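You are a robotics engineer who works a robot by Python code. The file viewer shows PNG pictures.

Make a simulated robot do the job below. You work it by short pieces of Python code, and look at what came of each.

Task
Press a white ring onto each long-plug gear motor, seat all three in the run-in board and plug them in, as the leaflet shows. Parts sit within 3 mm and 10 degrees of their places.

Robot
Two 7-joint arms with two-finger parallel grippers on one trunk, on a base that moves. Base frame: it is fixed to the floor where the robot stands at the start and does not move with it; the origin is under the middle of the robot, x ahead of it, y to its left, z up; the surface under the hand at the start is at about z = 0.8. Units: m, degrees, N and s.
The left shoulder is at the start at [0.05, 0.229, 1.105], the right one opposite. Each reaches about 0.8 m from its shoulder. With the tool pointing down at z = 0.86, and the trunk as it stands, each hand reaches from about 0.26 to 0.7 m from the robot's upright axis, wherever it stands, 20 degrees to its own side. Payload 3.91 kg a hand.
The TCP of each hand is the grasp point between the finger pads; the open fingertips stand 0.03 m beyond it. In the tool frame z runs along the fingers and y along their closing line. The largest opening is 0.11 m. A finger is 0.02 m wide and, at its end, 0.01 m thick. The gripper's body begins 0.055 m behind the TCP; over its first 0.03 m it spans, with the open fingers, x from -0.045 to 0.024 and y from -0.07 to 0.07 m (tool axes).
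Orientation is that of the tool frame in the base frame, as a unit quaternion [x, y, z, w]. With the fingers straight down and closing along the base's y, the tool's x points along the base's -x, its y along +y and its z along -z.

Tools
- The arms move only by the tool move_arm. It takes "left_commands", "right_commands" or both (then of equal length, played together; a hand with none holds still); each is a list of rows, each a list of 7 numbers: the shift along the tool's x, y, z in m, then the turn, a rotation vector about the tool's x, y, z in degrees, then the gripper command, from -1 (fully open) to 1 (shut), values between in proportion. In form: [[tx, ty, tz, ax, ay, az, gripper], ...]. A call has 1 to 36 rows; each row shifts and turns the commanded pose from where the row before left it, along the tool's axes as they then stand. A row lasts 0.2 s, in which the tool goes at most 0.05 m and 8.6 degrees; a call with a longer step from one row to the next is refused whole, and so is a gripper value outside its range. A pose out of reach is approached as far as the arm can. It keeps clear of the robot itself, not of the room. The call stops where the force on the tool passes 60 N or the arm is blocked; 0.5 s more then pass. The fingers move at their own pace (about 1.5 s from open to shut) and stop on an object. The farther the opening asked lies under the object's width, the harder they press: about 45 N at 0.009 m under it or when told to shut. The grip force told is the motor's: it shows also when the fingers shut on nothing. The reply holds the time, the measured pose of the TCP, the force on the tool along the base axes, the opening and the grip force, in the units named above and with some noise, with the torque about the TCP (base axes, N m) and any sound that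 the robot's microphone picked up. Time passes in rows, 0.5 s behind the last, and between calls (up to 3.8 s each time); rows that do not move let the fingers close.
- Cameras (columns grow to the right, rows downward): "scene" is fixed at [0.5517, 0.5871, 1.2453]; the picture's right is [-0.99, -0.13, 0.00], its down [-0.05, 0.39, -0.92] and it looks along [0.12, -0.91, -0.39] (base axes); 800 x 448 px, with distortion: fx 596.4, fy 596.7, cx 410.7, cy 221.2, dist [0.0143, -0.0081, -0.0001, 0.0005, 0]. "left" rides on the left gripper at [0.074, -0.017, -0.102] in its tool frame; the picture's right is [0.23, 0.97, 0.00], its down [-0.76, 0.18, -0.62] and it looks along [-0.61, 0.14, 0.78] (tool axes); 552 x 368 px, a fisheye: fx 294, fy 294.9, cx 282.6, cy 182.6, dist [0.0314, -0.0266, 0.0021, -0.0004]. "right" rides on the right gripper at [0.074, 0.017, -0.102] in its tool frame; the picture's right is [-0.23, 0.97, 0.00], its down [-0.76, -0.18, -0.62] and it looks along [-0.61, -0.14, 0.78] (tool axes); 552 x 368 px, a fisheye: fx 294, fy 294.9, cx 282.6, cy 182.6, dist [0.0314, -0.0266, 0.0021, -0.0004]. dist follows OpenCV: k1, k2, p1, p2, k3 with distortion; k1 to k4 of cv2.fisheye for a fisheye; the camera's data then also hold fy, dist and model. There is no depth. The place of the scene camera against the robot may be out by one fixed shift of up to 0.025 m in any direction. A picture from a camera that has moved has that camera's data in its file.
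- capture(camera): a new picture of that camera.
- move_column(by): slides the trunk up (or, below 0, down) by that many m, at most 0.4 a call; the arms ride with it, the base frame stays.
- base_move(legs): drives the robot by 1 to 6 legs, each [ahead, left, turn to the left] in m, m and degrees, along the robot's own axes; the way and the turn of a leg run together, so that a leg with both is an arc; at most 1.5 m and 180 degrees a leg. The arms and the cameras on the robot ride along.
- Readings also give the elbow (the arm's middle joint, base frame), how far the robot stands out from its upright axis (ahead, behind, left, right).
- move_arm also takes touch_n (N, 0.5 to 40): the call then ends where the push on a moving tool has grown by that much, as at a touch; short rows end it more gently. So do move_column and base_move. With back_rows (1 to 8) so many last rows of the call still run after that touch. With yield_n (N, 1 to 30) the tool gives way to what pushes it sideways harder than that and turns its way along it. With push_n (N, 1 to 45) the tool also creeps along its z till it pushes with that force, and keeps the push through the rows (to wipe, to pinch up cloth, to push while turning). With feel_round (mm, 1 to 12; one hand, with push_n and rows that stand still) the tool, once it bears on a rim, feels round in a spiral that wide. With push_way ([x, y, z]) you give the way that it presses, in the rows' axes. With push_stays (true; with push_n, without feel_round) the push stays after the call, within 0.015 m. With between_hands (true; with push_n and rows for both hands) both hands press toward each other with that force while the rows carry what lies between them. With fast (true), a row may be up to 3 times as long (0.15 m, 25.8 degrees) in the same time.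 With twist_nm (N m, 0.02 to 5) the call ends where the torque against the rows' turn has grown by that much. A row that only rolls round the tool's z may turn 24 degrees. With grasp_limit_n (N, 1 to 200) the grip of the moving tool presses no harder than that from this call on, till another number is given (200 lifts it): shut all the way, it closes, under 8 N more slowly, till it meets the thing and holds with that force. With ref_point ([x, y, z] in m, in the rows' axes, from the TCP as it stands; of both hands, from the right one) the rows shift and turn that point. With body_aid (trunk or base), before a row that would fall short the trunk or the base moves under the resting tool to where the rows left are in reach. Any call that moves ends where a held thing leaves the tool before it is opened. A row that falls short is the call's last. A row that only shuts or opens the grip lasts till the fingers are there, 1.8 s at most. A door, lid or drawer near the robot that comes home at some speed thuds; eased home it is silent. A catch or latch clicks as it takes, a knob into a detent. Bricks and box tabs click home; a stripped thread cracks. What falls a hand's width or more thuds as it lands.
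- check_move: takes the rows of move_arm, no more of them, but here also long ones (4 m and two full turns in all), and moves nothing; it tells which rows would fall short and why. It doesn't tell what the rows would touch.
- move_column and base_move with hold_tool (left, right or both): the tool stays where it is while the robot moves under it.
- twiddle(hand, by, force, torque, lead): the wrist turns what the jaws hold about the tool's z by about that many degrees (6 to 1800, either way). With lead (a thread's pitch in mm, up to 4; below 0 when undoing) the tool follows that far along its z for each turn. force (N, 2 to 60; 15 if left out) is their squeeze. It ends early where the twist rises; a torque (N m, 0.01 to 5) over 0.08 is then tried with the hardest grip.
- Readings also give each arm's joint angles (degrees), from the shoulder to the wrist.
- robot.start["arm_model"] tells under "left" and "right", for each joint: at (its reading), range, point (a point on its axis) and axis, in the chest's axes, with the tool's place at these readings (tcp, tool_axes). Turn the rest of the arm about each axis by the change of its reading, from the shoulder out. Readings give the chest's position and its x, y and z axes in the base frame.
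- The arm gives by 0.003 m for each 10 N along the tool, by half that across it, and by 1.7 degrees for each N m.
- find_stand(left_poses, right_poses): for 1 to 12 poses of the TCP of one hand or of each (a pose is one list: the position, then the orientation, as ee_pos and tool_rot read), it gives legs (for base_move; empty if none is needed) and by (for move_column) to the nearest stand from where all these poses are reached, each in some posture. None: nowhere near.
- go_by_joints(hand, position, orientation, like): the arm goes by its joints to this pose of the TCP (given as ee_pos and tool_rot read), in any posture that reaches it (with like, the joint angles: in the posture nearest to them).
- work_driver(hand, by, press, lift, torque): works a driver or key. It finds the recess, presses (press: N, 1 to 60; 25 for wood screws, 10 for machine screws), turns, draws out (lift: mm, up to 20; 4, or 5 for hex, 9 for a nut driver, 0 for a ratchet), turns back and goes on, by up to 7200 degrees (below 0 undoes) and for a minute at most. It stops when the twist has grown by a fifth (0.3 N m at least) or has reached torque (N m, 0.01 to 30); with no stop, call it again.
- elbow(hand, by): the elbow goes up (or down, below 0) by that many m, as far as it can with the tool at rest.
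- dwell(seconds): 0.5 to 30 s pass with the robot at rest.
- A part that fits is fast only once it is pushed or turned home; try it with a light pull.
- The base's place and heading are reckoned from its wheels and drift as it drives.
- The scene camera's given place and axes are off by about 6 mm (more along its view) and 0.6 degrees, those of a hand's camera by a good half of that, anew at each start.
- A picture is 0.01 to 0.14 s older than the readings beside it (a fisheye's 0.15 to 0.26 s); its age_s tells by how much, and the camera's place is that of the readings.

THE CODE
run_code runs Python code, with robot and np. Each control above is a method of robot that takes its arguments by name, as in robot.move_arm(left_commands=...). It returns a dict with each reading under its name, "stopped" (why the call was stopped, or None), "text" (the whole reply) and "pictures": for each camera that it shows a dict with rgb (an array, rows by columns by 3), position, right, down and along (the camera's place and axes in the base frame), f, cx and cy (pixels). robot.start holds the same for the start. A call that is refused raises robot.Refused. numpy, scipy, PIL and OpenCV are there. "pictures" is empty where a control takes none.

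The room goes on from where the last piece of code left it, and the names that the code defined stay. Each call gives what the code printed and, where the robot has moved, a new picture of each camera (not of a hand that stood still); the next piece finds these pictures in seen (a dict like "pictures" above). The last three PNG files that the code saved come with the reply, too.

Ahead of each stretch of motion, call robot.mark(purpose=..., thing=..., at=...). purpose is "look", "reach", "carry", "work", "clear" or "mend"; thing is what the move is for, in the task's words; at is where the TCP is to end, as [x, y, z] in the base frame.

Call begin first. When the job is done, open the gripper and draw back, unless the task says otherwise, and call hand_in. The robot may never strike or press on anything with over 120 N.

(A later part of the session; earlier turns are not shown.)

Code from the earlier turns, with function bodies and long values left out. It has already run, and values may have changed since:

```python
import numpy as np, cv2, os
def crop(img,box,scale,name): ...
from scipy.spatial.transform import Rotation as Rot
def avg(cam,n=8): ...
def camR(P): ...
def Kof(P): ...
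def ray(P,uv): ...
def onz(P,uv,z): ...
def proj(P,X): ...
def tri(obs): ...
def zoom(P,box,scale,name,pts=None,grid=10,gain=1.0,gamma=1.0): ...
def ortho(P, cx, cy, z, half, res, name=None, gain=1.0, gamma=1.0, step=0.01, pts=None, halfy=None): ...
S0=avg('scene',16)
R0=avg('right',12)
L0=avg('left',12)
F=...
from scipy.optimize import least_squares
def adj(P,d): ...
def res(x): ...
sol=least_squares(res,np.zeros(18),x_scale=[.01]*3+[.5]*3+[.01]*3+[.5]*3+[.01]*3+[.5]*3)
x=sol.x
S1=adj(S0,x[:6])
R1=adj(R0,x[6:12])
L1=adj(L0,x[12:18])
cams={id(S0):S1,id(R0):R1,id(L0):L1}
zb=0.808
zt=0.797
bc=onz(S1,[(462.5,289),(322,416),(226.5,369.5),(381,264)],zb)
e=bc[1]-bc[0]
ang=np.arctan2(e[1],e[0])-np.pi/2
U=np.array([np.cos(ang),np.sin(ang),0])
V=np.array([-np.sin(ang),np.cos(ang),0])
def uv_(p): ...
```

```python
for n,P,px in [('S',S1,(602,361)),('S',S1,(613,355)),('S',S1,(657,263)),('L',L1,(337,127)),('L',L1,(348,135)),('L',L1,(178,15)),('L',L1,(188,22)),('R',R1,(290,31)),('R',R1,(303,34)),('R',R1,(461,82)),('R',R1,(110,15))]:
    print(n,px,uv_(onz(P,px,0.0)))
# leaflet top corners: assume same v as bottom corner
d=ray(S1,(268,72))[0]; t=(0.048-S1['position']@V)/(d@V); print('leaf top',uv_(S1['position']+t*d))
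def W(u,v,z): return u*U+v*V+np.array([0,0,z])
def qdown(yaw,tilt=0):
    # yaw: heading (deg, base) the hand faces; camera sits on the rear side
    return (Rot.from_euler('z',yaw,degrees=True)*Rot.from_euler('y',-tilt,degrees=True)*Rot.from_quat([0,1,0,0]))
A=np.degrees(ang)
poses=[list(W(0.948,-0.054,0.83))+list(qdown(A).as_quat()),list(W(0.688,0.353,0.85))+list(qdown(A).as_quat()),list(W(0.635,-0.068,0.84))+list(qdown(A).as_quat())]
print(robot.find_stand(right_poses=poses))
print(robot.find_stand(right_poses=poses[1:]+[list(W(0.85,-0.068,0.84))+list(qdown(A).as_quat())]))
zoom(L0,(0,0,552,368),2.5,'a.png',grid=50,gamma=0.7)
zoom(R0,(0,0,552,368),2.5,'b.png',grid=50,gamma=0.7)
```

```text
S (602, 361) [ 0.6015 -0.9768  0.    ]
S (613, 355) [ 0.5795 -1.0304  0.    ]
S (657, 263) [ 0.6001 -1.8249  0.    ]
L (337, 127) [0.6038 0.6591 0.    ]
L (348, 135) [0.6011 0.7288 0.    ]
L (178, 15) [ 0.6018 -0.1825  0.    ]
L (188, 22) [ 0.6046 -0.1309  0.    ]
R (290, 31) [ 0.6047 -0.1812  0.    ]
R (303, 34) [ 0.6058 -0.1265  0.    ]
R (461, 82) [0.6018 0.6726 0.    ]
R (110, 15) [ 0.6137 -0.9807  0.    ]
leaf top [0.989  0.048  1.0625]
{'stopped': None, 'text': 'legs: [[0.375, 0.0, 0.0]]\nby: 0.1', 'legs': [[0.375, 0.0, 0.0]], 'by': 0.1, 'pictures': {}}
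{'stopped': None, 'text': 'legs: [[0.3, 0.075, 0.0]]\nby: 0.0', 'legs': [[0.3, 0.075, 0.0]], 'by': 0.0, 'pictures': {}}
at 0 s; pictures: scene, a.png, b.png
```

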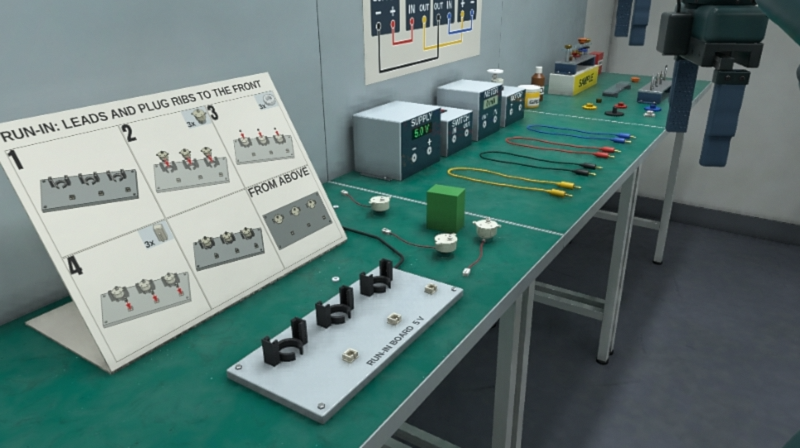

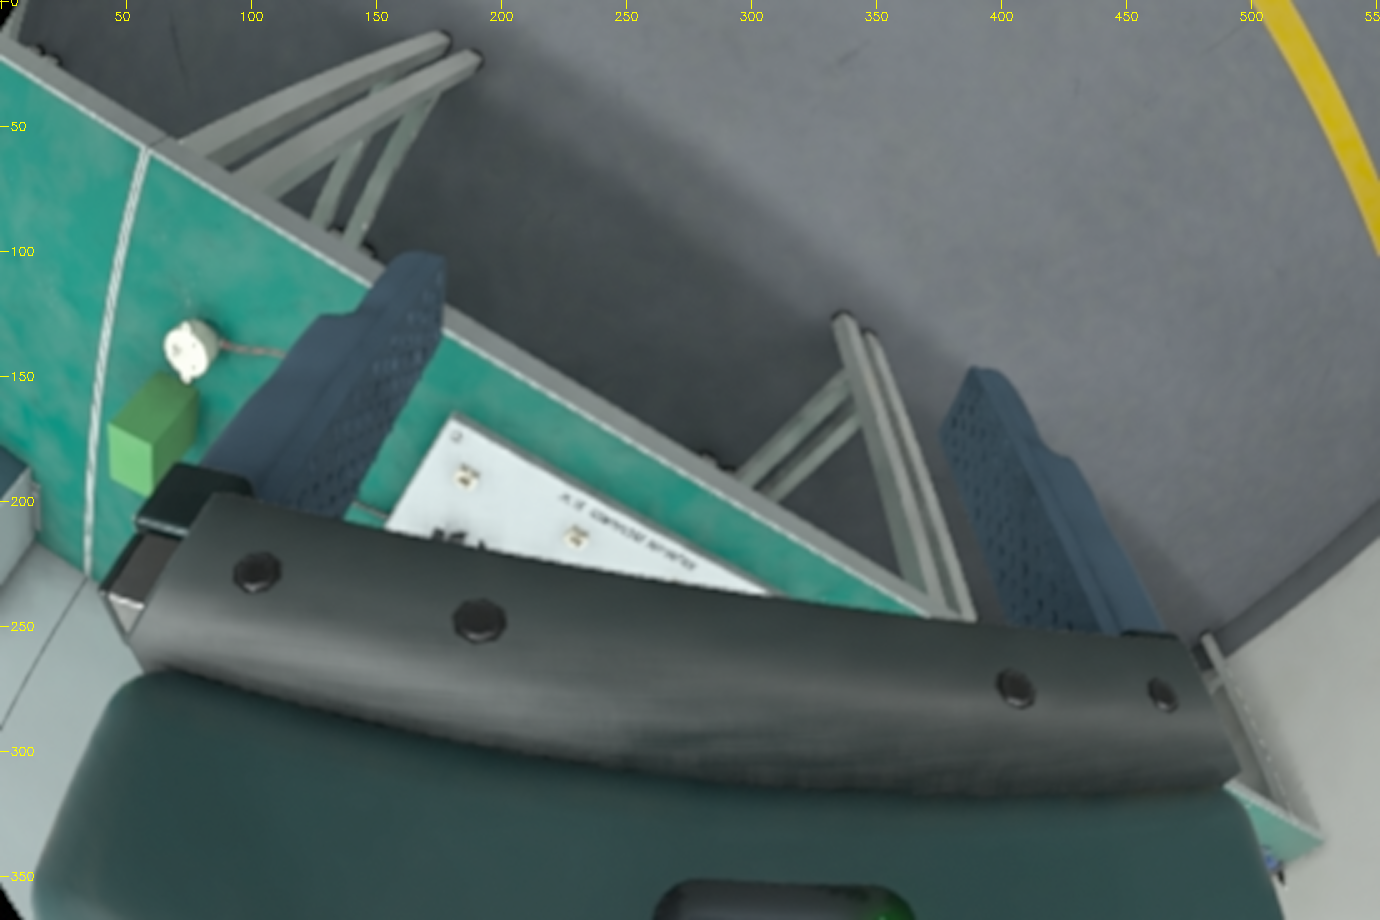

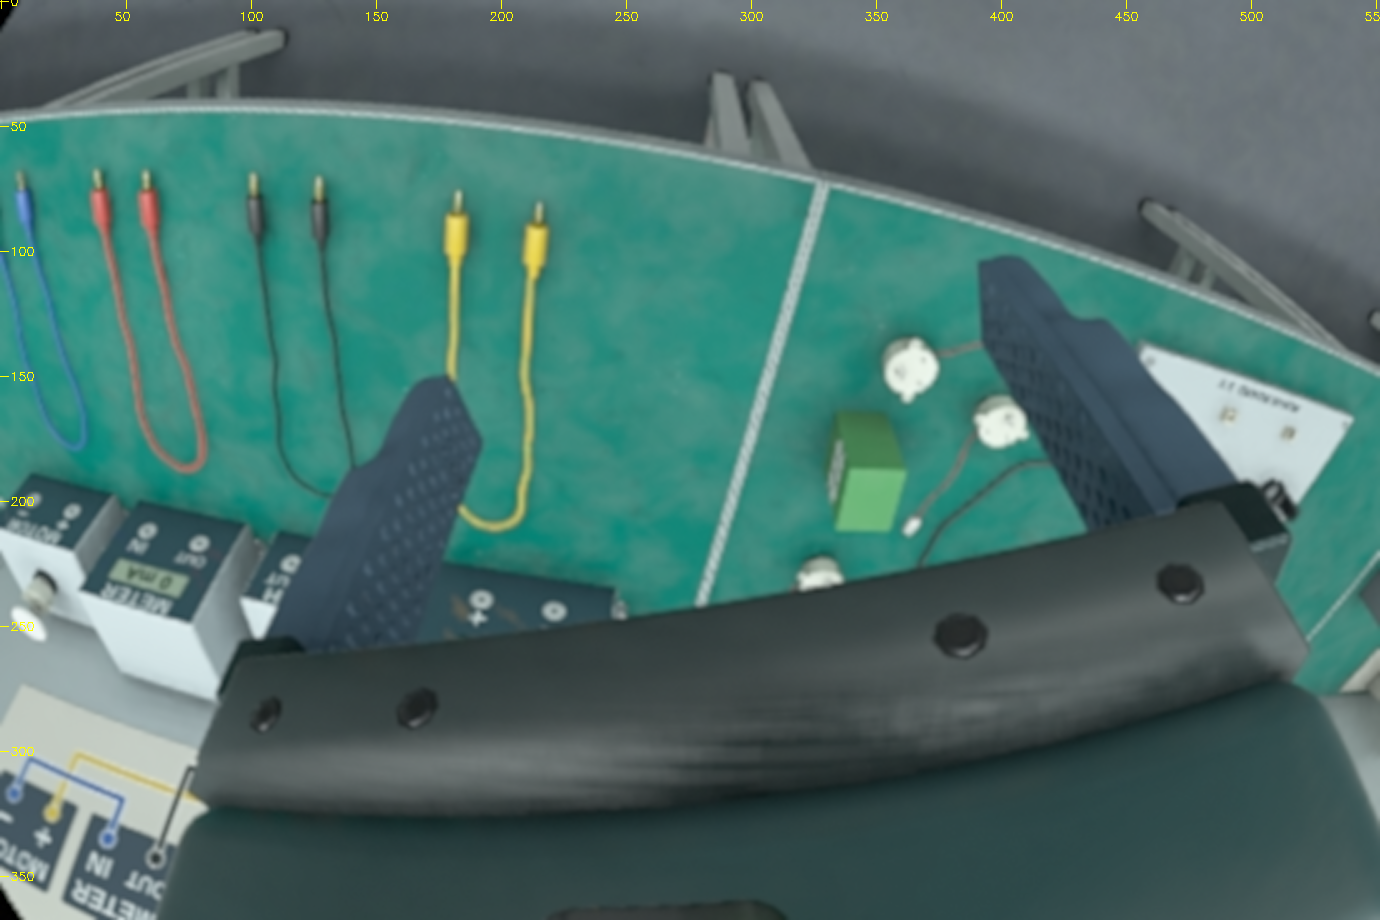

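```python
for i in range(4):
    r=robot.capture(camera='right');P=r['pictures']['right'];print(P['position'],P['along'],P['right'],P['age_s'])
print(r['text'])
AM=robot.start['arm_model']
def fk(hand,q):
    m=AM[hand]; R=np.eye(3); t=np.zeros(3); pts=[]
    for i in range(7):
        a=np.array(m['axis'][i]);p=np.array(m['point'][i]); a=a/np.linalg.norm(a)
        pts.append(R@p+t)
        Ri=Rot.from_rotvec(a*np.radians(q[i]-m['at'][i])).as_matrix()
        t=t+R@(p-Ri@p); R=R@Ri
    return R@np.array(m['tcp'])+t, R@np.array(m['tool_axes']).T, pts
def ik(hand,p,Rm,q0,w=0.0005):
    m=AM[hand]; rg=np.array(m['range'])
    def f(q):
        pp,RR,_=fk(hand,q)
        return np.r_[(pp-p)*1000,np.degrees(Rot.from_matrix(RR@Rm.T).as_rotvec())*3,w*10*(q-q0)]
    s=least_squares(f,np.clip(q0,rg[:,0]+1.1,rg[:,1]-1.1),bounds=(rg[:,0]+1,rg[:,1]-1))
    return s.x,np.linalg.norm(s.fun[:6])
qr=np.array(AM['right']['at'])
for (u0,v0) in [(0.30,0.22),(0.32,0.22)]:
  for zc in (1.105,1.2):
    print('stand',u0,v0,zc)
    for n,(u,v,z,yaw) in {'A':(.635,-.068,.845,-150),'B':(.664,.015,.845,-245),'C':(.85,-.068,.845,-255),'h1':(.688,.353,.86,-90),'h1hi':(.688,.353,.98,-90),'h3':(.688,.173,.86,-90),'r2':(.948,-.054,.83,-90),'r1':(.766,.17,.83,-90)}.items():
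        q,e=ik('right',np.array([u-u0,v-v0,z-zc]),qdown(yaw).as_matrix(),np.r_[qr[:6],0])
        print('  ',n,np.round(q),round(e,1))
```

```text
[ 0.2693 -0.4073  1.2429] [ 0.6062 -0.1396 -0.7829] [0.2269 0.9739 0.002 ] 0.174
[ 0.2693 -0.4073  1.2429] [ 0.6062 -0.1396 -0.7829] [0.2269 0.9739 0.002 ] 0.174
[ 0.2693 -0.4073  1.2429] [ 0.6062 -0.1396 -0.7829] [0.2269 0.9739 0.002 ] 0.174
[ 0.2693 -0.4073  1.2429] [ 0.6062 -0.1396 -0.7829] [0.2269 0.9739 0.002 ] 0.174
taken
stand 0.3 0.22 1.105
   A [-50. 120.  26. 129. -91.  57.  28.] 0.0
   B [-56. 142.  34. 124. -84.  49. 135.] 0.0
   C [-65. 146.  33.  81. -58.  52. 101.] 15.4
   h1 [-65. 146.  59. 126. -86.  32.  -3.] 192.5
   h1hi [-65. 146.  75. 122. -76.  45.  -5.] 163.3
   h3 [-65. 146.  54. 122. -84.  48. -10.] 63.5
   r2 [-65. 146.  33.  78. -57.  40. -67.] 85.1
   r1 [-65. 146.  48. 113. -81.  40. -21.] 92.3
stand 0.3 0.22 1.2
   A [ -65.  133.   20.  121. -103.   38.   40.] 0.0
   B [-65. 146.  24. 120. -97.  32. 142.] 23.8
   C [-65. 146.  21.  90. -59.  30. 104.] 64.5
   h1 [-65. 146.  48. 127. -94.  25.  -1.] 232.8
   h1hi [-65. 146.  62. 125. -84.  35.  -3.] 184.3
   h3 [-65. 146.  39. 123. -94.  31.  -8.] 107.5
   r2 [-65. 146.  23.  85. -58.  25. -64.] 133.9
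   r1 [-65. 146.  36. 115. -89.  26. -18.] 141.5
stand 0.32 0.22 1.105
   A [-48. 117.  25. 133. -94.  59.  31.] 0.0
   B [-58. 138.  36. 128. -88.  52. 139.] 0.0
   C [-65. 146.  33.  83. -59.  54. 103.] 3.9
   h1 [-65. 146.  60. 128. -86.  33.  -1.] 190.1
   h1hi [-65. 146.  75. 124. -76.  45.  -3.] 160.8
   h3 [-65. 146.  54. 125. -85.  49.  -7.] 60.3
   r2 [-65. 146.  33.  79. -57.  42. -66.] 72.2
   r1 [-65. 146.  48. 115. -83.  41. -18.] 86.4
stand 0.32 0.22 1.2
   A [ -65.  130.   20.  125. -109.   40.   43.] 0.0
   B [ -65.  146.   24.  123. -102.   33.  148.] 20.9
   C [-65. 146.  21.  92. -61.  30. 106.] 54.0
   h1 [-65. 146.  48. 129. -95.  25.   1.] 230.5
   h1hi [-65. 146.  63. 127. -84.  35.  -1.] 181.9
   h3 [-65. 146.  39. 126. -96.  32.  -5.] 104.4
   r2 [-65. 146.  23.  87. -58.  25. -63.] 121.7
   r1 [-65. 146.  36. 117. -91.  27. -15.] 135.9
at 0 s; pictures: none, as the robot has not moved
```

```python
a=robot.capture(camera='right')['pictures']['right']['rgb'].astype(float);b=robot.capture(camera='right')['pictures']['right']['rgb'].astype(float);print('grain',np.std(a-b))
ql=np.array(AM['left']['at'])
for (u0,v0) in [(0.30,0.22),(0.32,0.18)]:
  for zc in (1.105,1.2):
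    print('stand',u0,v0,zc)
    for n,(u,v,z,yaw) in {'A':(.635,-.068,.845,-150),'B':(.664,.015,.845,-245),'C':(.85,-.068,.845,-255),'h1':(.688,.353,.86,-90),'h1hi':(.688,.353,.98,-90),'h3':(.688,.173,.86,-90),'r2':(.948,-.054,.83,-90),'r1':(.766,.17,.83,-90)}.items():
        q,e=ik('right',np.array([u-u0,v-v0,z-zc]),qdown(yaw).as_matrix(),np.array([60,50,60,90,-60,90,0.]))
        q2,e2=ik('right',np.array([u-u0,v-v0,z-zc]),qdown(yaw).as_matrix(),np.array([60,30,60,90,70,90,0.]))
        print('  ',n,np.round(q),round(e,1),np.round(q2),round(e2,1))
```

```text
grain 1.2118759873197995
stand 0.3 0.22 1.105
   A [-52. 118.  30. 129. -92.  60.  28.] 0.0 [ 126.  -22.  146.  127.   82.   45. -114.] 18.4
   B [  36.   43.  -40.  124. -119.  114.  123.] 0.0 [122. -22. 146. 118.  79.  59. -11.] 72.9
   C [  48.   24.  -23.   75. -144.  114.   90.] 0.0 [ 58. -22.  48.  75. 127. 106.  38.] 0.0
   h1 [  61.  -12.  -68.   78. -125.  108.  -11.] 0.0 [-65. -22. -47. 138. 163.  25. 171.] 357.0
   h1hi [  78.  -13.  -65.   78. -108.  114.   -5.] 0.0 [ 96.  -8. -85.  78. -85.  95.  -3.] 0.0
   h3 [  54.   18.  -60.  109. -120.  114.  -15.] 0.0 [115. -22. 146. 117.  96.  81. 171.] 190.9
   r2 [  73.   11.  -38.   23. -141.   91.  -87.] 0.0 [108. -18. 146.  84. 111.  31. 171.] 114.2
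   r1 [  54.   14.  -56.   90. -128.  109.  -31.] 0.0 [107. -22. 146.  98. 103.  75. 171.] 183.2
stand 0.3 0.22 1.2
   A [   6.   49.  -22.  121. -132.  101.    7.] 0.0 [  7. -22.  26. 122. 154. 114. -68.] 8.0
   B [  12.   26.  -24.  116. -148.  114.  100.] 0.0 [105. -22. 146. 108.  90.  55. -14.] 68.1
   C [  40.   18.  -17.   67. -154.  103.   83.] 0.0 [ 89. -22. 123.  67.  77.  59.  33.] 0.0
   h1 [  51.  -12.  -71.   72. -135.   99.  -17.] 0.0 [ 68. -22. 146.  48. 115.  76. 171.] 290.2
   h1hi [  64.  -12.  -67.   79. -122.  110.  -10.] 0.0 [  5. -22. -29. 127. 148. 114. 171.] 377.8
   h3 [  42.   18.  -61.  103. -134.  106.  -24.] 0.0 [ 97. -22. 146. 102. 105.  77. 171.] 180.7
   r2 [  71.    7.  -51.    8. -128.   73.  -91.] 10.2 [ 95. -16. 146.  74. 116.  26. 171.] 106.1
   r1 [  45.   13.  -58.   82. -136.   98.  -37.] 0.0 [ 91. -22. 146.  85. 111.  66. 171.] 166.8
stand 0.32 0.18 1.105
   A [-56. 123.  34. 134. -95.  59.  40.] 0.0 [ 126.  -22.  146.  132.   86.   51. -121.] 45.4
   B [  40.   39.  -48.  127. -119.  114.  132.] 0.0 [122. -22. 146. 122.  83.  64. -17.] 101.9
   C [  48.   26.  -30.   82. -137.  114.  100.] 0.0 [ 49. -22.  33.  82. 138. 114.  46.] 1.2
   h1 [  62.  -19.  -71.   73. -125.  106.   -9.] 0.0 [-65. -22. -49. 134. 163.  23. 171.] 360.1
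   h1hi [  78.  -21.  -64.   72. -112.  114.   -4.] 0.0 [100. -16. -89.  72. -80.  92.  -2.] 0.0
   h3 [  55.   13.  -64.  108. -120.  114.   -9.] 0.0 [113. -22. 146. 118.  96.  86. 171.] 220.7
   r2 [  67.   15.  -42.   42. -136.   97.  -76.] 0.0 [108. -22. 146.  88. 113.  35. 171.] 112.8
   r1 [  54.    9.  -60.   90. -128.  109.  -26.] 0.0 [104. -22. 146.  96. 102.  80. 171.] 210.5
stand 0.32 0.18 1.2
   A [   7.   45.  -27.  126. -136.  103.   14.] 0.0 [ 106.  -22.  146.  122.  103.   51. -128.] 44.5
   B [  14.   26.  -33.  119. -148.  114.  109.] 0.0 [103. -22. 146. 110.  93.  62. -18.] 97.5
   C [  36.   16.  -18.   75. -156.  106.   88.] 0.0 [ 42. -22.  37.  75. 140. 100.  48.] 0.0
   h1 [  52.  -18.  -74.   66. -135.   97.  -15.] 0.0 [-51. -22. -37. 123. 163.  29. 171.] 365.0
   h1hi [  65.  -19.  -69.   73. -123.  108.   -8.] 0.0 [-65. -22. -51. 135. 163.  23. 171.] 359.8
   h3 [  43.   13.  -66.  102. -134.  106.  -18.] 0.0 [ 94. -22. 146. 100. 105.  82. 171.] 210.0
   r2 [  64.    8.  -38.   23. -143.   82.  -83.] 0.0 [ 96. -22. 146.  78. 120.  27. 171.] 102.7
   r1 [  46.    8.  -62.   82. -137.   98.  -32.] 0.0 [ 88. -22. 146.  82. 111.  71. 171.] 192.5
at 0 s; pictures: none, as the robot has not moved
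```

```python
def arc(dx,dy,th):
    t=np.radians(th)
    if abs(t)<1e-6: return [dx,dy,0]
    M=np.array([[np.sin(t),-(1-np.cos(t))],[1-np.cos(t),np.sin(t)]])/t
    a=np.linalg.solve(M,[dx,dy]); return [float(a[0]),float(a[1]),float(th)]
tgt=W(0.315,0.24,0)
leg=arc(tgt[0],tgt[1],A);print(leg)
robot.mark(purpose='reach',thing='long-plug gear motors',at=[float(c) for c in W(0.315+0.345,0.24-0.425,1.14)])
r=robot.base_move(legs=[leg]);print(r['text'])
```

```text
[0.36187883022414763, 0.1683003988210129, -24.72407867480336]
time_s: 2.6
left_ee_pos: [0.7066, -0.0682, 1.0872]
left_tool_rot: [0.204, 0.979, -0.001, 0.0]
left_force: [-0.8, 0.6, 0.1]
left_moment: [0.02, -0.01, -0.03]
left_gripper_width: 0.11
left_grip_force: 0.0
left_joint angles: [104.0, 10.7, -72.8, 99.0, -72.6, 106.8, -87.1]
left_elbow: [0.8158, 0.1949, 1.1857]
right_ee_pos: [0.5353, -0.4393, 1.1408]
right_tool_rot: [0.203, 0.979, 0.0, 0.0]
right_force: [-0.3, 0.2, 0.3]
right_moment: [0.0, 0.02, 0.01]
right_gripper_width: 0.11
right_grip_force: 0.1
right_joint angles: [-1.5, 113.8, 25.3, 100.8, -61.0, 106.6, -159.2]
right_elbow: [0.2524, -0.4079, 1.2381]
trunk travel left (down, up): [-0.325, 0.178]
robot x, y, heading: [0.391, 0.0864, -23.5]
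stands out: [0.412, 0.295, 0.323, 0.578]
chest position: [0.3896, 0.0878, 1.1054]
chest axes: [[0.9171, -0.3987, 0.0004], [0.3987, 0.9171, 0.0004], [-0.0005, -0.0002, 1.0]]
at 3 s; pictures: scene, right, left
```

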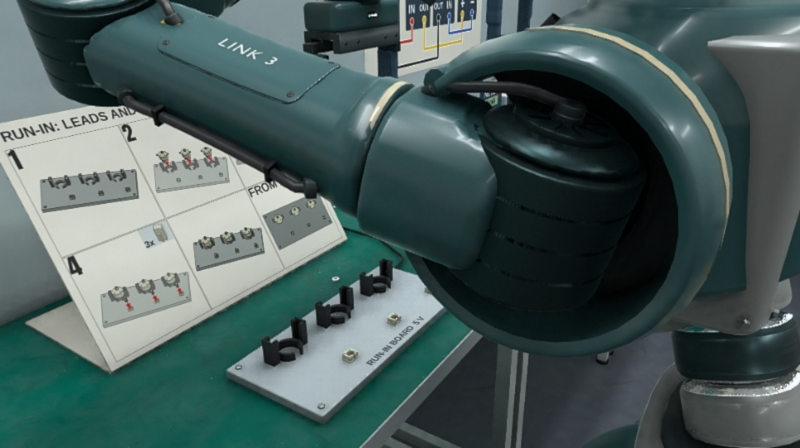

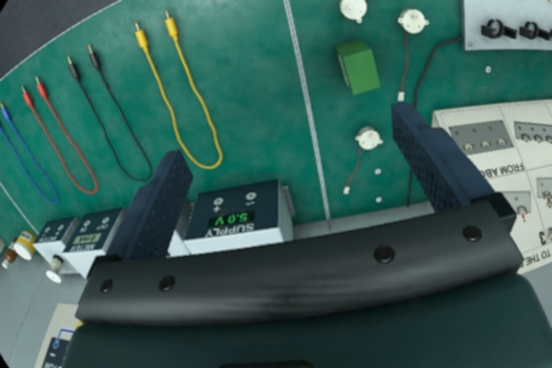

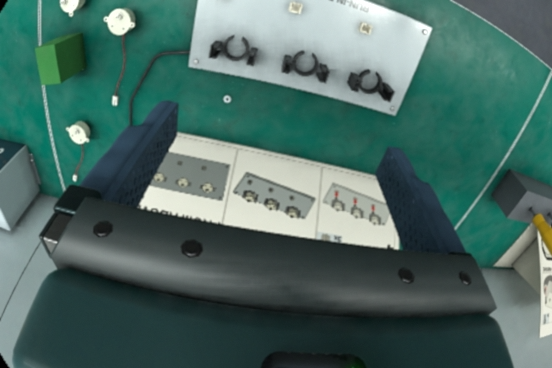

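```python
last=r
Ra=avg('right',8);La=avg('left',8);Sa=avg('scene',8)
zoom(Ra,(320,0,552,220),6,'a.png')
zoom(La,(180,0,440,125),6,'b.png')
zoom(La,(20,0,200,200),6,'c.png')
```

```text
at 3 s; pictures: a.png, b.png, c.png
```

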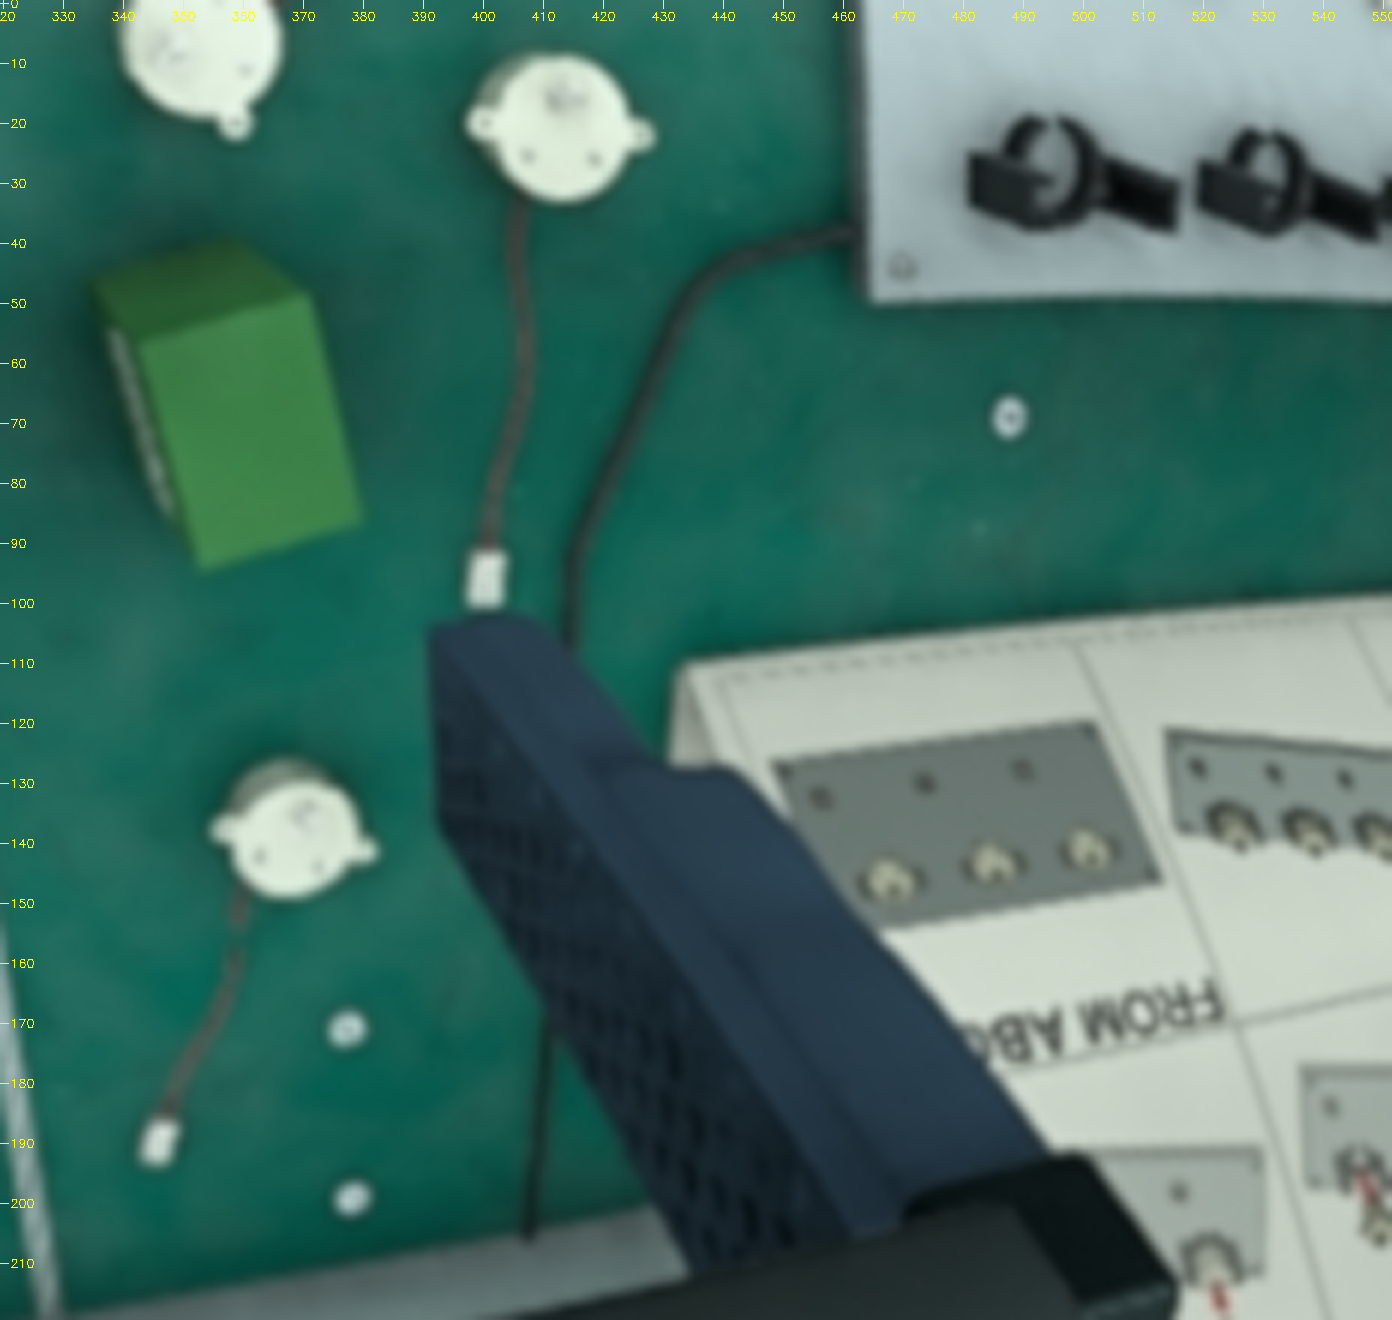

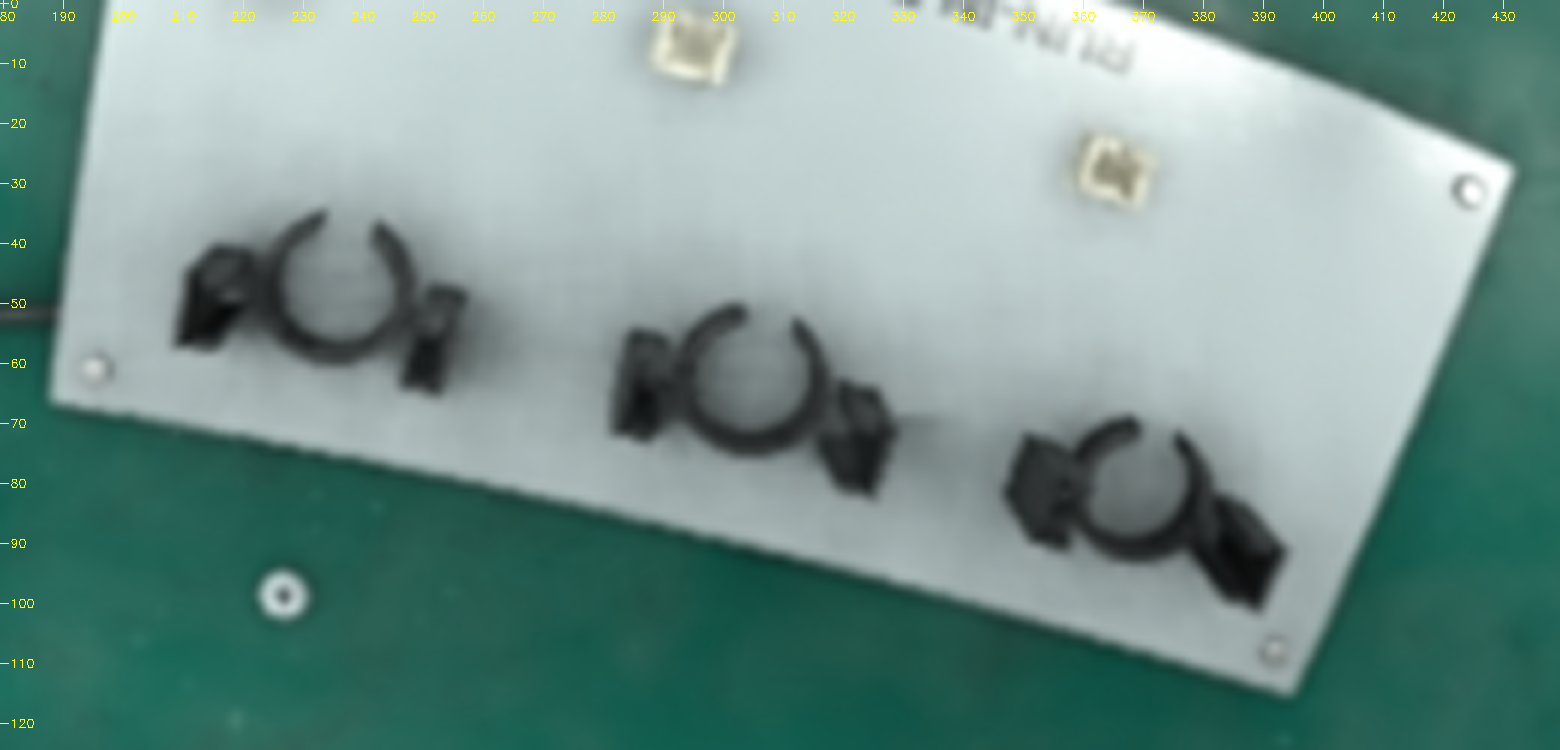

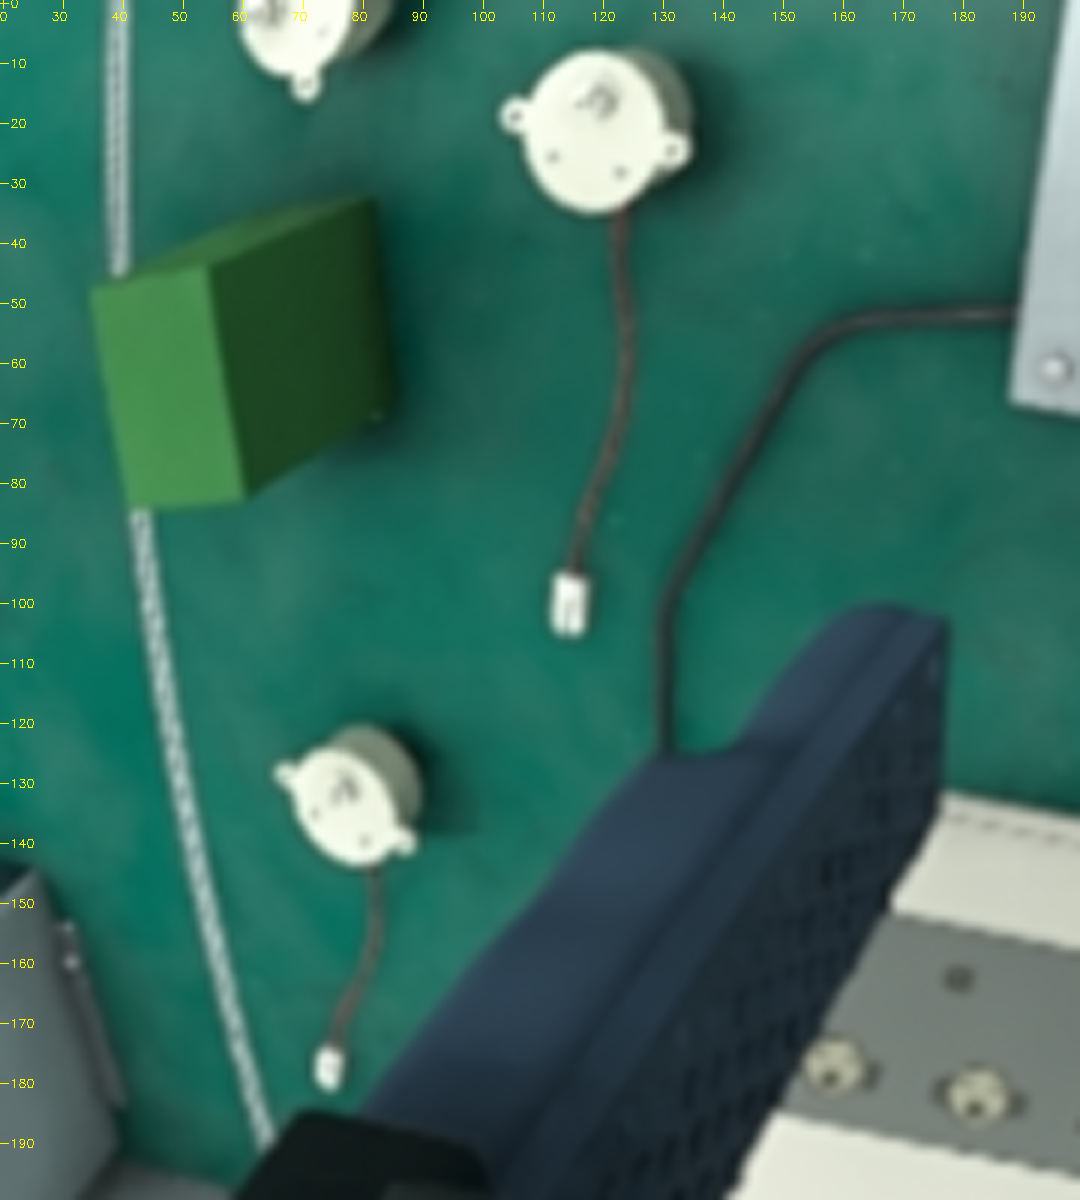

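```python
G={'screw_rr':[(Ra,(469.7,44)),(La,(195.2,61))],
'corner_rr':[(Ra,(464.5,50)),(La,(187.7,66.7))],
'ring1':[(Ra,(487.8,69)),(La,(226.7,98.7))],
'Bear1':[(Ra,(400.2,20)),(La,(105.5,18.7))],
'Bear2':[(Ra,(425.8,22)),(La,(131.5,24.5))],
'Bd1':[(Ra,(407.5,25.5)),(La,(111.7,25.6))],
'Bd2':[(Ra,(418.5,26.2)),(La,(123,28.3))],
'Aear':[(Ra,(358.7,20)),(La,(70.5,13.5))],
'Cear1':[(Ra,(356.7,138)),(La,(67,128.5))],
'Cear2':[(Ra,(380.2,141)),(La,(87,139.8))],
'plugB':[(Ra,(400.5,96)),(La,(114.4,100.2))],
'plugC':[(Ra,(346,189.7)),(La,(74.4,177.5))],
'box1':[(Ra,(371.3,48.5)),(La,(54.3,44))],
'box3':[(Ra,(380,86.3)),(La,(60.3,82.5))],
'box4':[(Ra,(353,94.5)),(La,(41.5,84.5))],
}
for k,o in G.items():
    X,e=tri(o);print(k,X,uv_(X),e)
for k,px in {'ring2':(377.3,171),'ring3':(378.2,199.2),'wall1':(330,218),'wall2':(407,204),'wall3':(425,201),'leaf':(432,110)}.items():
    p=onz(Ra,px,0.801);print(k,p,uv_(p))
for k,px in {'h3':(235.7,47),'h2':(305,62),'h1':(369.5,80.7),'screw_rl':(392,108),'screw_fl':(424.3,31.2),'screw_rr':(195.2,61),'s1':(365.3,28),'s2':(295,7)}.items():
    p=onz(La,px,0.812);print(k,p,uv_(p))
```

```text
screw_rr [ 0.7051 -0.1881  0.8068] [0.7191 0.124  0.8068] [array([0. , 0.1]), array([ 0. , -0.1])]
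corner_rr [ 0.7104 -0.2012  0.8057] [0.7294 0.1144 0.8057] [array([0. , 0.1]), array([ 0. , -0.1])]
ring1 [ 0.7719 -0.1635  0.7959] [0.7695 0.1743 0.7959] [array([0. , 0.2]), array([ 0. , -0.2])]
Bear1 [ 0.6073 -0.2863  0.8235] [ 0.6714 -0.006   0.8235] [array([-0., -0.]), array([-0.,  0.])]
Bear2 [ 0.6292 -0.2516  0.8234] [0.6768 0.0347 0.8234] [array([-0., -0.]), array([-0.,  0.])]
Bd1 [ 0.6199 -0.2803  0.8237] [0.6803 0.0046 0.8237] [array([-0., -0.]), array([-0.,  0.])]
Bd2 [ 0.6295 -0.2653  0.8234] [0.6827 0.0223 0.8234] [array([0. , 0.1]), array([ 0. , -0.1])]
Aear [ 0.5763 -0.3394  0.8236] [ 0.6654 -0.0673  0.8236] [array([-0. , -0.1]), array([-0. ,  0.1])]
Cear1 [ 0.74   -0.4386  0.8238] [ 0.8556 -0.0889  0.8238] [array([-0.1, -0.2]), array([-0. ,  0.2])]
Cear2 [ 0.7696 -0.4076  0.8238] [ 0.8696 -0.0483  0.8238] [array([0. , 0.2]), array([ 0. , -0.2])]
plugB [ 0.728  -0.3385  0.7995] [ 0.8029 -0.003   0.7995] [array([0. , 0.1]), array([ 0. , -0.1])]
plugC [ 0.8471 -0.5148  0.8006] [ 0.9847 -0.1133  0.8006] [array([0., 0.]), array([ 0., -0.])]
box1 [ 0.6077 -0.3503  0.8649] [ 0.6985 -0.0641  0.8649] [array([-0., -0.]), array([-0.,  0.])]
box3 [ 0.6604 -0.3661  0.8657] [ 0.753  -0.0563  0.8657] [array([-0. , -0.2]), array([-0. ,  0.2])]
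box4 [ 0.6501 -0.4044  0.8649] [ 0.7597 -0.0954  0.8649] [array([-0. , -0.2]), array([-0. ,  0.2])]
ring2 [ 0.8428 -0.442   0.801 ] [ 0.9505 -0.049   0.801 ]
ring3 [ 0.9111 -0.4716  0.801 ] [ 1.0248 -0.0473  0.801 ]
wall1 [ 0.8957 -0.581   0.801 ] [ 1.0566 -0.1531  0.801 ]
wall2 [ 0.9652 -0.4239  0.801 ] [1.054  0.0186 0.801 ]
wall3 [ 0.9841 -0.3854  0.801 ] [1.0551 0.0615 0.801 ]
leaf [ 0.7833 -0.2983  0.801 ] [0.8363 0.0567 0.801 ]
h3 [ 0.6988 -0.1293  0.812 ] [0.6888 0.1749 0.812 ]
h2 [ 0.7354 -0.0463  0.812 ] [0.6873 0.2655 0.812 ]
h1 [0.7731 0.0368 0.812 ] [0.6868 0.3568 0.812 ]
screw_rl [0.8184 0.069  0.812 ] [0.7145 0.405  0.812 ]
screw_fl [0.7092 0.1178 0.812 ] [0.5949 0.4037 0.812 ]
screw_rr [ 0.7042 -0.1864  0.812 ] [0.7176 0.1252 0.812 ]
s1 [0.7003 0.0361 0.812 ] [0.621  0.3257 0.812 ]
s2 [ 0.6628 -0.0472  0.812 ] [0.6217 0.2343 0.812 ]
at 3 s; pictures: none, as the robot has not moved
```

```python
zoom(R0,(370,90,530,230),8,'a.png',gamma=0.6)
zoom(R0,(70,135,230,275),8,'b.png',gamma=0.6)
for k,o in {'Ae1':[(R1,(365.5,136.5)),(L1,(73.5,130))],'Ae2':[(R1,(362.3,158.5)),(L1,(74.3,151))]}.items():
    X,e=tri(o);print(k,uv_(X),e)
def toolpose(rd,hand): return np.array(rd[hand+'_ee_pos'],float),Rot.from_quat(rd[hand+'_tool_rot'])
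for rd,P in ((robot.start,R0),(last,Ra)):
    p,R=toolpose(rd,'right'); print(R.inv().apply(P['position']-p),'\n',R.inv().as_matrix()@camR(P))
for rd,P in ((robot.start,L0),(last,La)):
    p,R=toolpose(rd,'left'); print(R.inv().apply(P['position']-p),'\n',R.inv().as_matrix()@camR(P))
```

```text
Ae1 [ 0.615  -0.075   0.8297] [array([0., 0.]), array([ 0., -0.])]
Ae2 [ 0.6586 -0.0641  0.8278] [array([0., 0.]), array([ 0., -0.])]
[ 0.0754  0.0175 -0.1011] 
 [[-0.2269 -0.7622 -0.6063]
 [ 0.9739 -0.1788 -0.1396]
 [-0.002  -0.6221  0.7829]]
[ 0.0722  0.0175 -0.1018] 
 [[-0.2292 -0.7621 -0.6056]
 [ 0.9734 -0.1783 -0.144 ]
 [ 0.0018 -0.6225  0.7826]]
[ 0.0742 -0.0184 -0.1013] 
 [[ 0.2272 -0.7623 -0.6061]
 [ 0.9739  0.1776  0.1417]
 [-0.0003 -0.6224  0.7827]]
[ 0.0749 -0.0199 -0.101 ] 
 [[ 0.2287 -0.7619 -0.606 ]
 [ 0.9735  0.1779  0.1438]
 [-0.0018 -0.6228  0.7824]]
at 3 s; pictures: a.png, b.png
```

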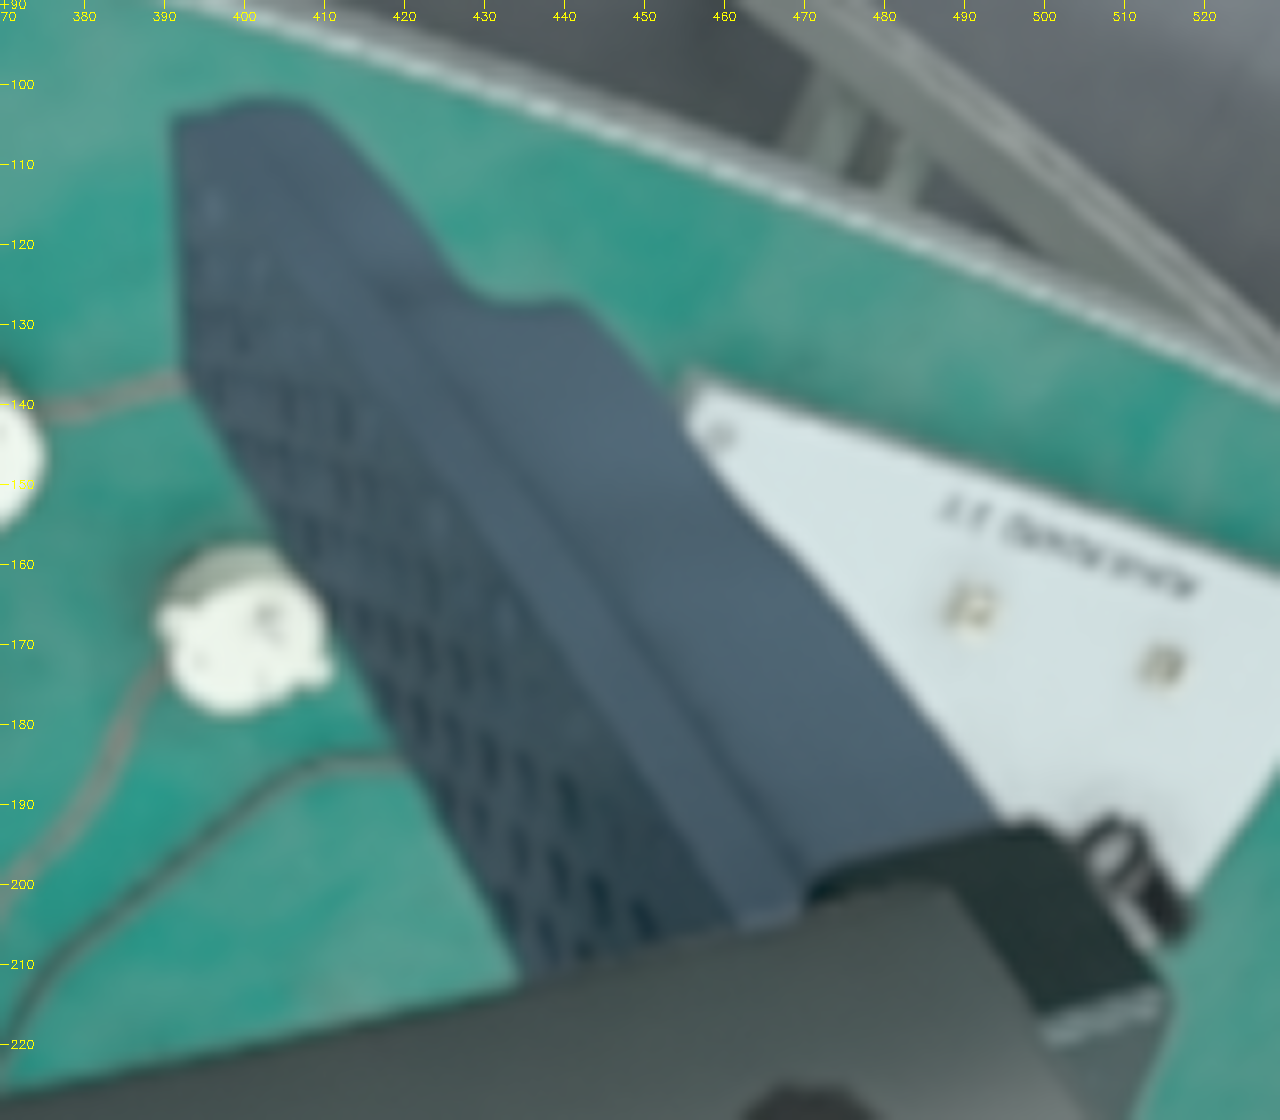

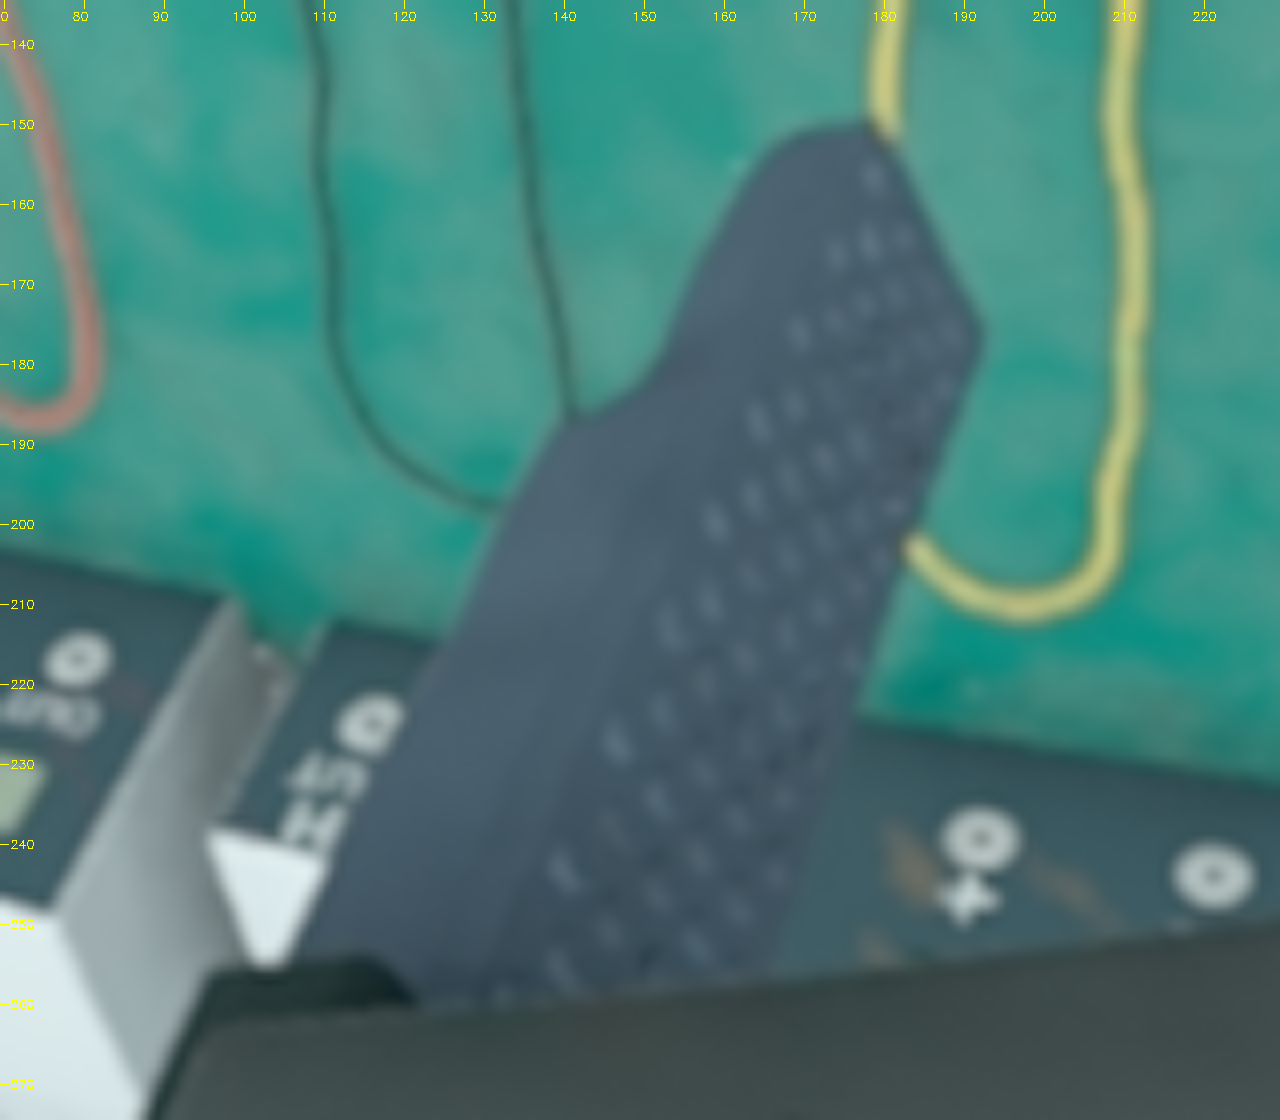

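```python
def orth(M):
    U_,_,Vt=np.linalg.svd(M); return U_@Vt
MN={'right':(np.array([0.0742,0.0172,-0.1015]),orth(np.array([[-0.2271,-0.7622,-0.6061],[0.9739,-0.1777,-0.1414],[0,-0.6224,0.7827]]))),
    'left':(np.array([0.0742,-0.0172,-0.1015]),orth(np.array([[0.2271,-0.7622,-0.6061],[0.9739,0.1777,0.1414],[0,-0.6224,0.7827]])))}
def tool_from_cam(P,hand):
    t,Rm=MN[hand]; R=camR(P)@Rm.T; return P['position']-R@t,R
def toolcam(hand,d=np.zeros(6),P=None):
    t,Rm=MN[hand]; Q=dict(P if P is not None else (R0 if hand=='right' else L0)); R=Rot.from_rotvec(np.radians(d[3:6])).as_matrix()@Rm
    Q['position']=t+d[:3];Q['right'],Q['down'],Q['along']=R[:,0],R[:,1],R[:,2];return Q
TC=toolcam('right')
tips=np.array([[.01,.055,.03],[-.01,.055,.03],[.01,-.055,.03],[-.01,-.055,.03]])
print(proj(TC,tips))
obs=np.array([(390.8,103.7),(392.3,136.8),(179.5,149.5),(192.8,176)])
for px,y in [((390.8,103.7),.055),((392.3,136.8),.055),((434.5,212),.055),((462,204),.055),((179.5,149.5),-.055),((192.8,176),-.055),((166,254),-.055)]:
    d=ray(TC,px)[0];t=(y-TC['position'][1])/d[1];print(px,TC['position']+t*d)
for P,h in ((R0,'right'),(L0,'left'),(Ra,'right'),(La,'left')):
    p,R=tool_from_cam(P,h);print(p,Rot.from_matrix(R).as_quat())

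def Q(yaw,tilt=0,roll=0):
    # bench yaw; tilt>0 swings the fingers forward along the heading (camera side goes down), roll about heading
    return Rot.from_euler('z',yaw+A,degrees=True)*Rot.from_euler('x',roll,degrees=True)*Rot.from_euler('y',-tilt,degrees=True)*Rot.from_quat([0,1,0,0])
def cur(hand):
    P=robot.capture(camera=hand)['pictures'][hand]; p,R=tool_from_cam(P,hand); return p,Rot.from_matrix(R)
def gw(w): return float(np.clip(1-2*w/0.11,-1,1))
def mkpath(start,wps,g0,vmax=0.04,wmax=8.0,n=None,blend=0.25):
    # wps: list of (pos,Rotation,grip); returns rows along a corner-rounded path with eased ends
    P=[start[0]]+[np.array(w[0],float) for w in wps];R=[start[1]]+[w[1] for w in wps];Gs=[g0]+[w[2] for w in wps]
    L=[max(np.linalg.norm(P[i+1]-P[i])/vmax,np.degrees((R[i].inv()*R[i+1]).magnitude())/wmax,0.3) for i in range(len(wps))]
    S=np.r_[0,np.cumsum(L)];T=S[-1]
    def raw(s):
        s=min(max(s,0),T);i=min(np.searchsorted(S,s,'right')-1,len(L)-1);f=(s-S[i])/L[i]
        return P[i]+(P[i+1]-P[i])*f,R[i]*Rot.from_rotvec((R[i].inv()*R[i+1]).as_rotvec()*f),Gs[i]+(Gs[i+1]-Gs[i])*f
    h=min(1.0,T*blend) 
    N=n or int(np.ceil(T+2*h)); out=[start]; gs=[]
    for k in range(1,N+1):
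        s=-h+(T+2*h)*k/N; sm=[raw(s+d) for d in np.linspace(-h,h,9)]
        out.append((np.mean([a[0] for a in sm],0),Rot.concatenate([a[1] for a in sm]).mean())); gs.append(np.mean([a[2] for a in sm]))
    rows=[]
    for k in range(N):
        (p0,r0),(p1,r1)=out[k],out[k+1]
        rows.append([float(c) for c in np.r_[r0.inv().apply(p1-p0),np.degrees((r0.inv()*r1).as_rotvec()),np.clip(gs[k],-1,1)]])
    return rows
def longrows(start,wps):
    rows=[];p0,r0=start
    for p,r,g in wps:
        rows.append([float(c) for c in np.r_[r0.inv().apply(p-p0),np.degrees((r0.inv()*r).as_rotvec()),g]]);p0,r0=p,r
    return rows
sr=cur('right');sl=cur('left')
wl=[(W(0.72,0.58,1.09),Q(20),-1)]
print(robot.check_move(left_commands=longrows(sl,wl))['text'])
wr=[(W(0.65,-0.12,1.04),Q(-85),-0.5),(W(0.64,-0.068,0.93),Q(-168),0),(W(0.64,-0.068,0.841),Q(-168),0),(W(0.64,-0.068,0.97),Q(-168),0)]
print(robot.check_move(right_commands=longrows(sr,wr))['text'])
```

```text
[[386.473  102.2662]
 [388.0405 136.4986]
 [179.4506 145.3234]
 [193.5272 174.1638]]
(390.8, 103.7) [0.0125 0.055  0.0227]
(392.3, 136.8) [-0.0056  0.055   0.0222]
(434.5, 212) [-0.005   0.055  -0.0323]
(462, 204) [ 0.014   0.055  -0.0483]
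(179.5, 149.5) [ 0.0085 -0.055   0.028 ]
(192.8, 176) [-0.01   -0.055   0.0282]
(166, 254) [-0.0107 -0.055  -0.0269]
[ 0.3435 -0.4243  1.1414] [-0.0001  1.      0.001   0.0001]
[ 0.3513 -0.0186  1.0878] [-0.      1.      0.0002 -0.    ]
[ 0.537  -0.4401  1.1411] [ 0.2041  0.979  -0.0008 -0.0003]
[ 0.705  -0.0701  1.0867] [ 0.2032  0.9791 -0.0001  0.0002]
every row is in reach
every row is in reach
at 3 s; pictures: scene
```

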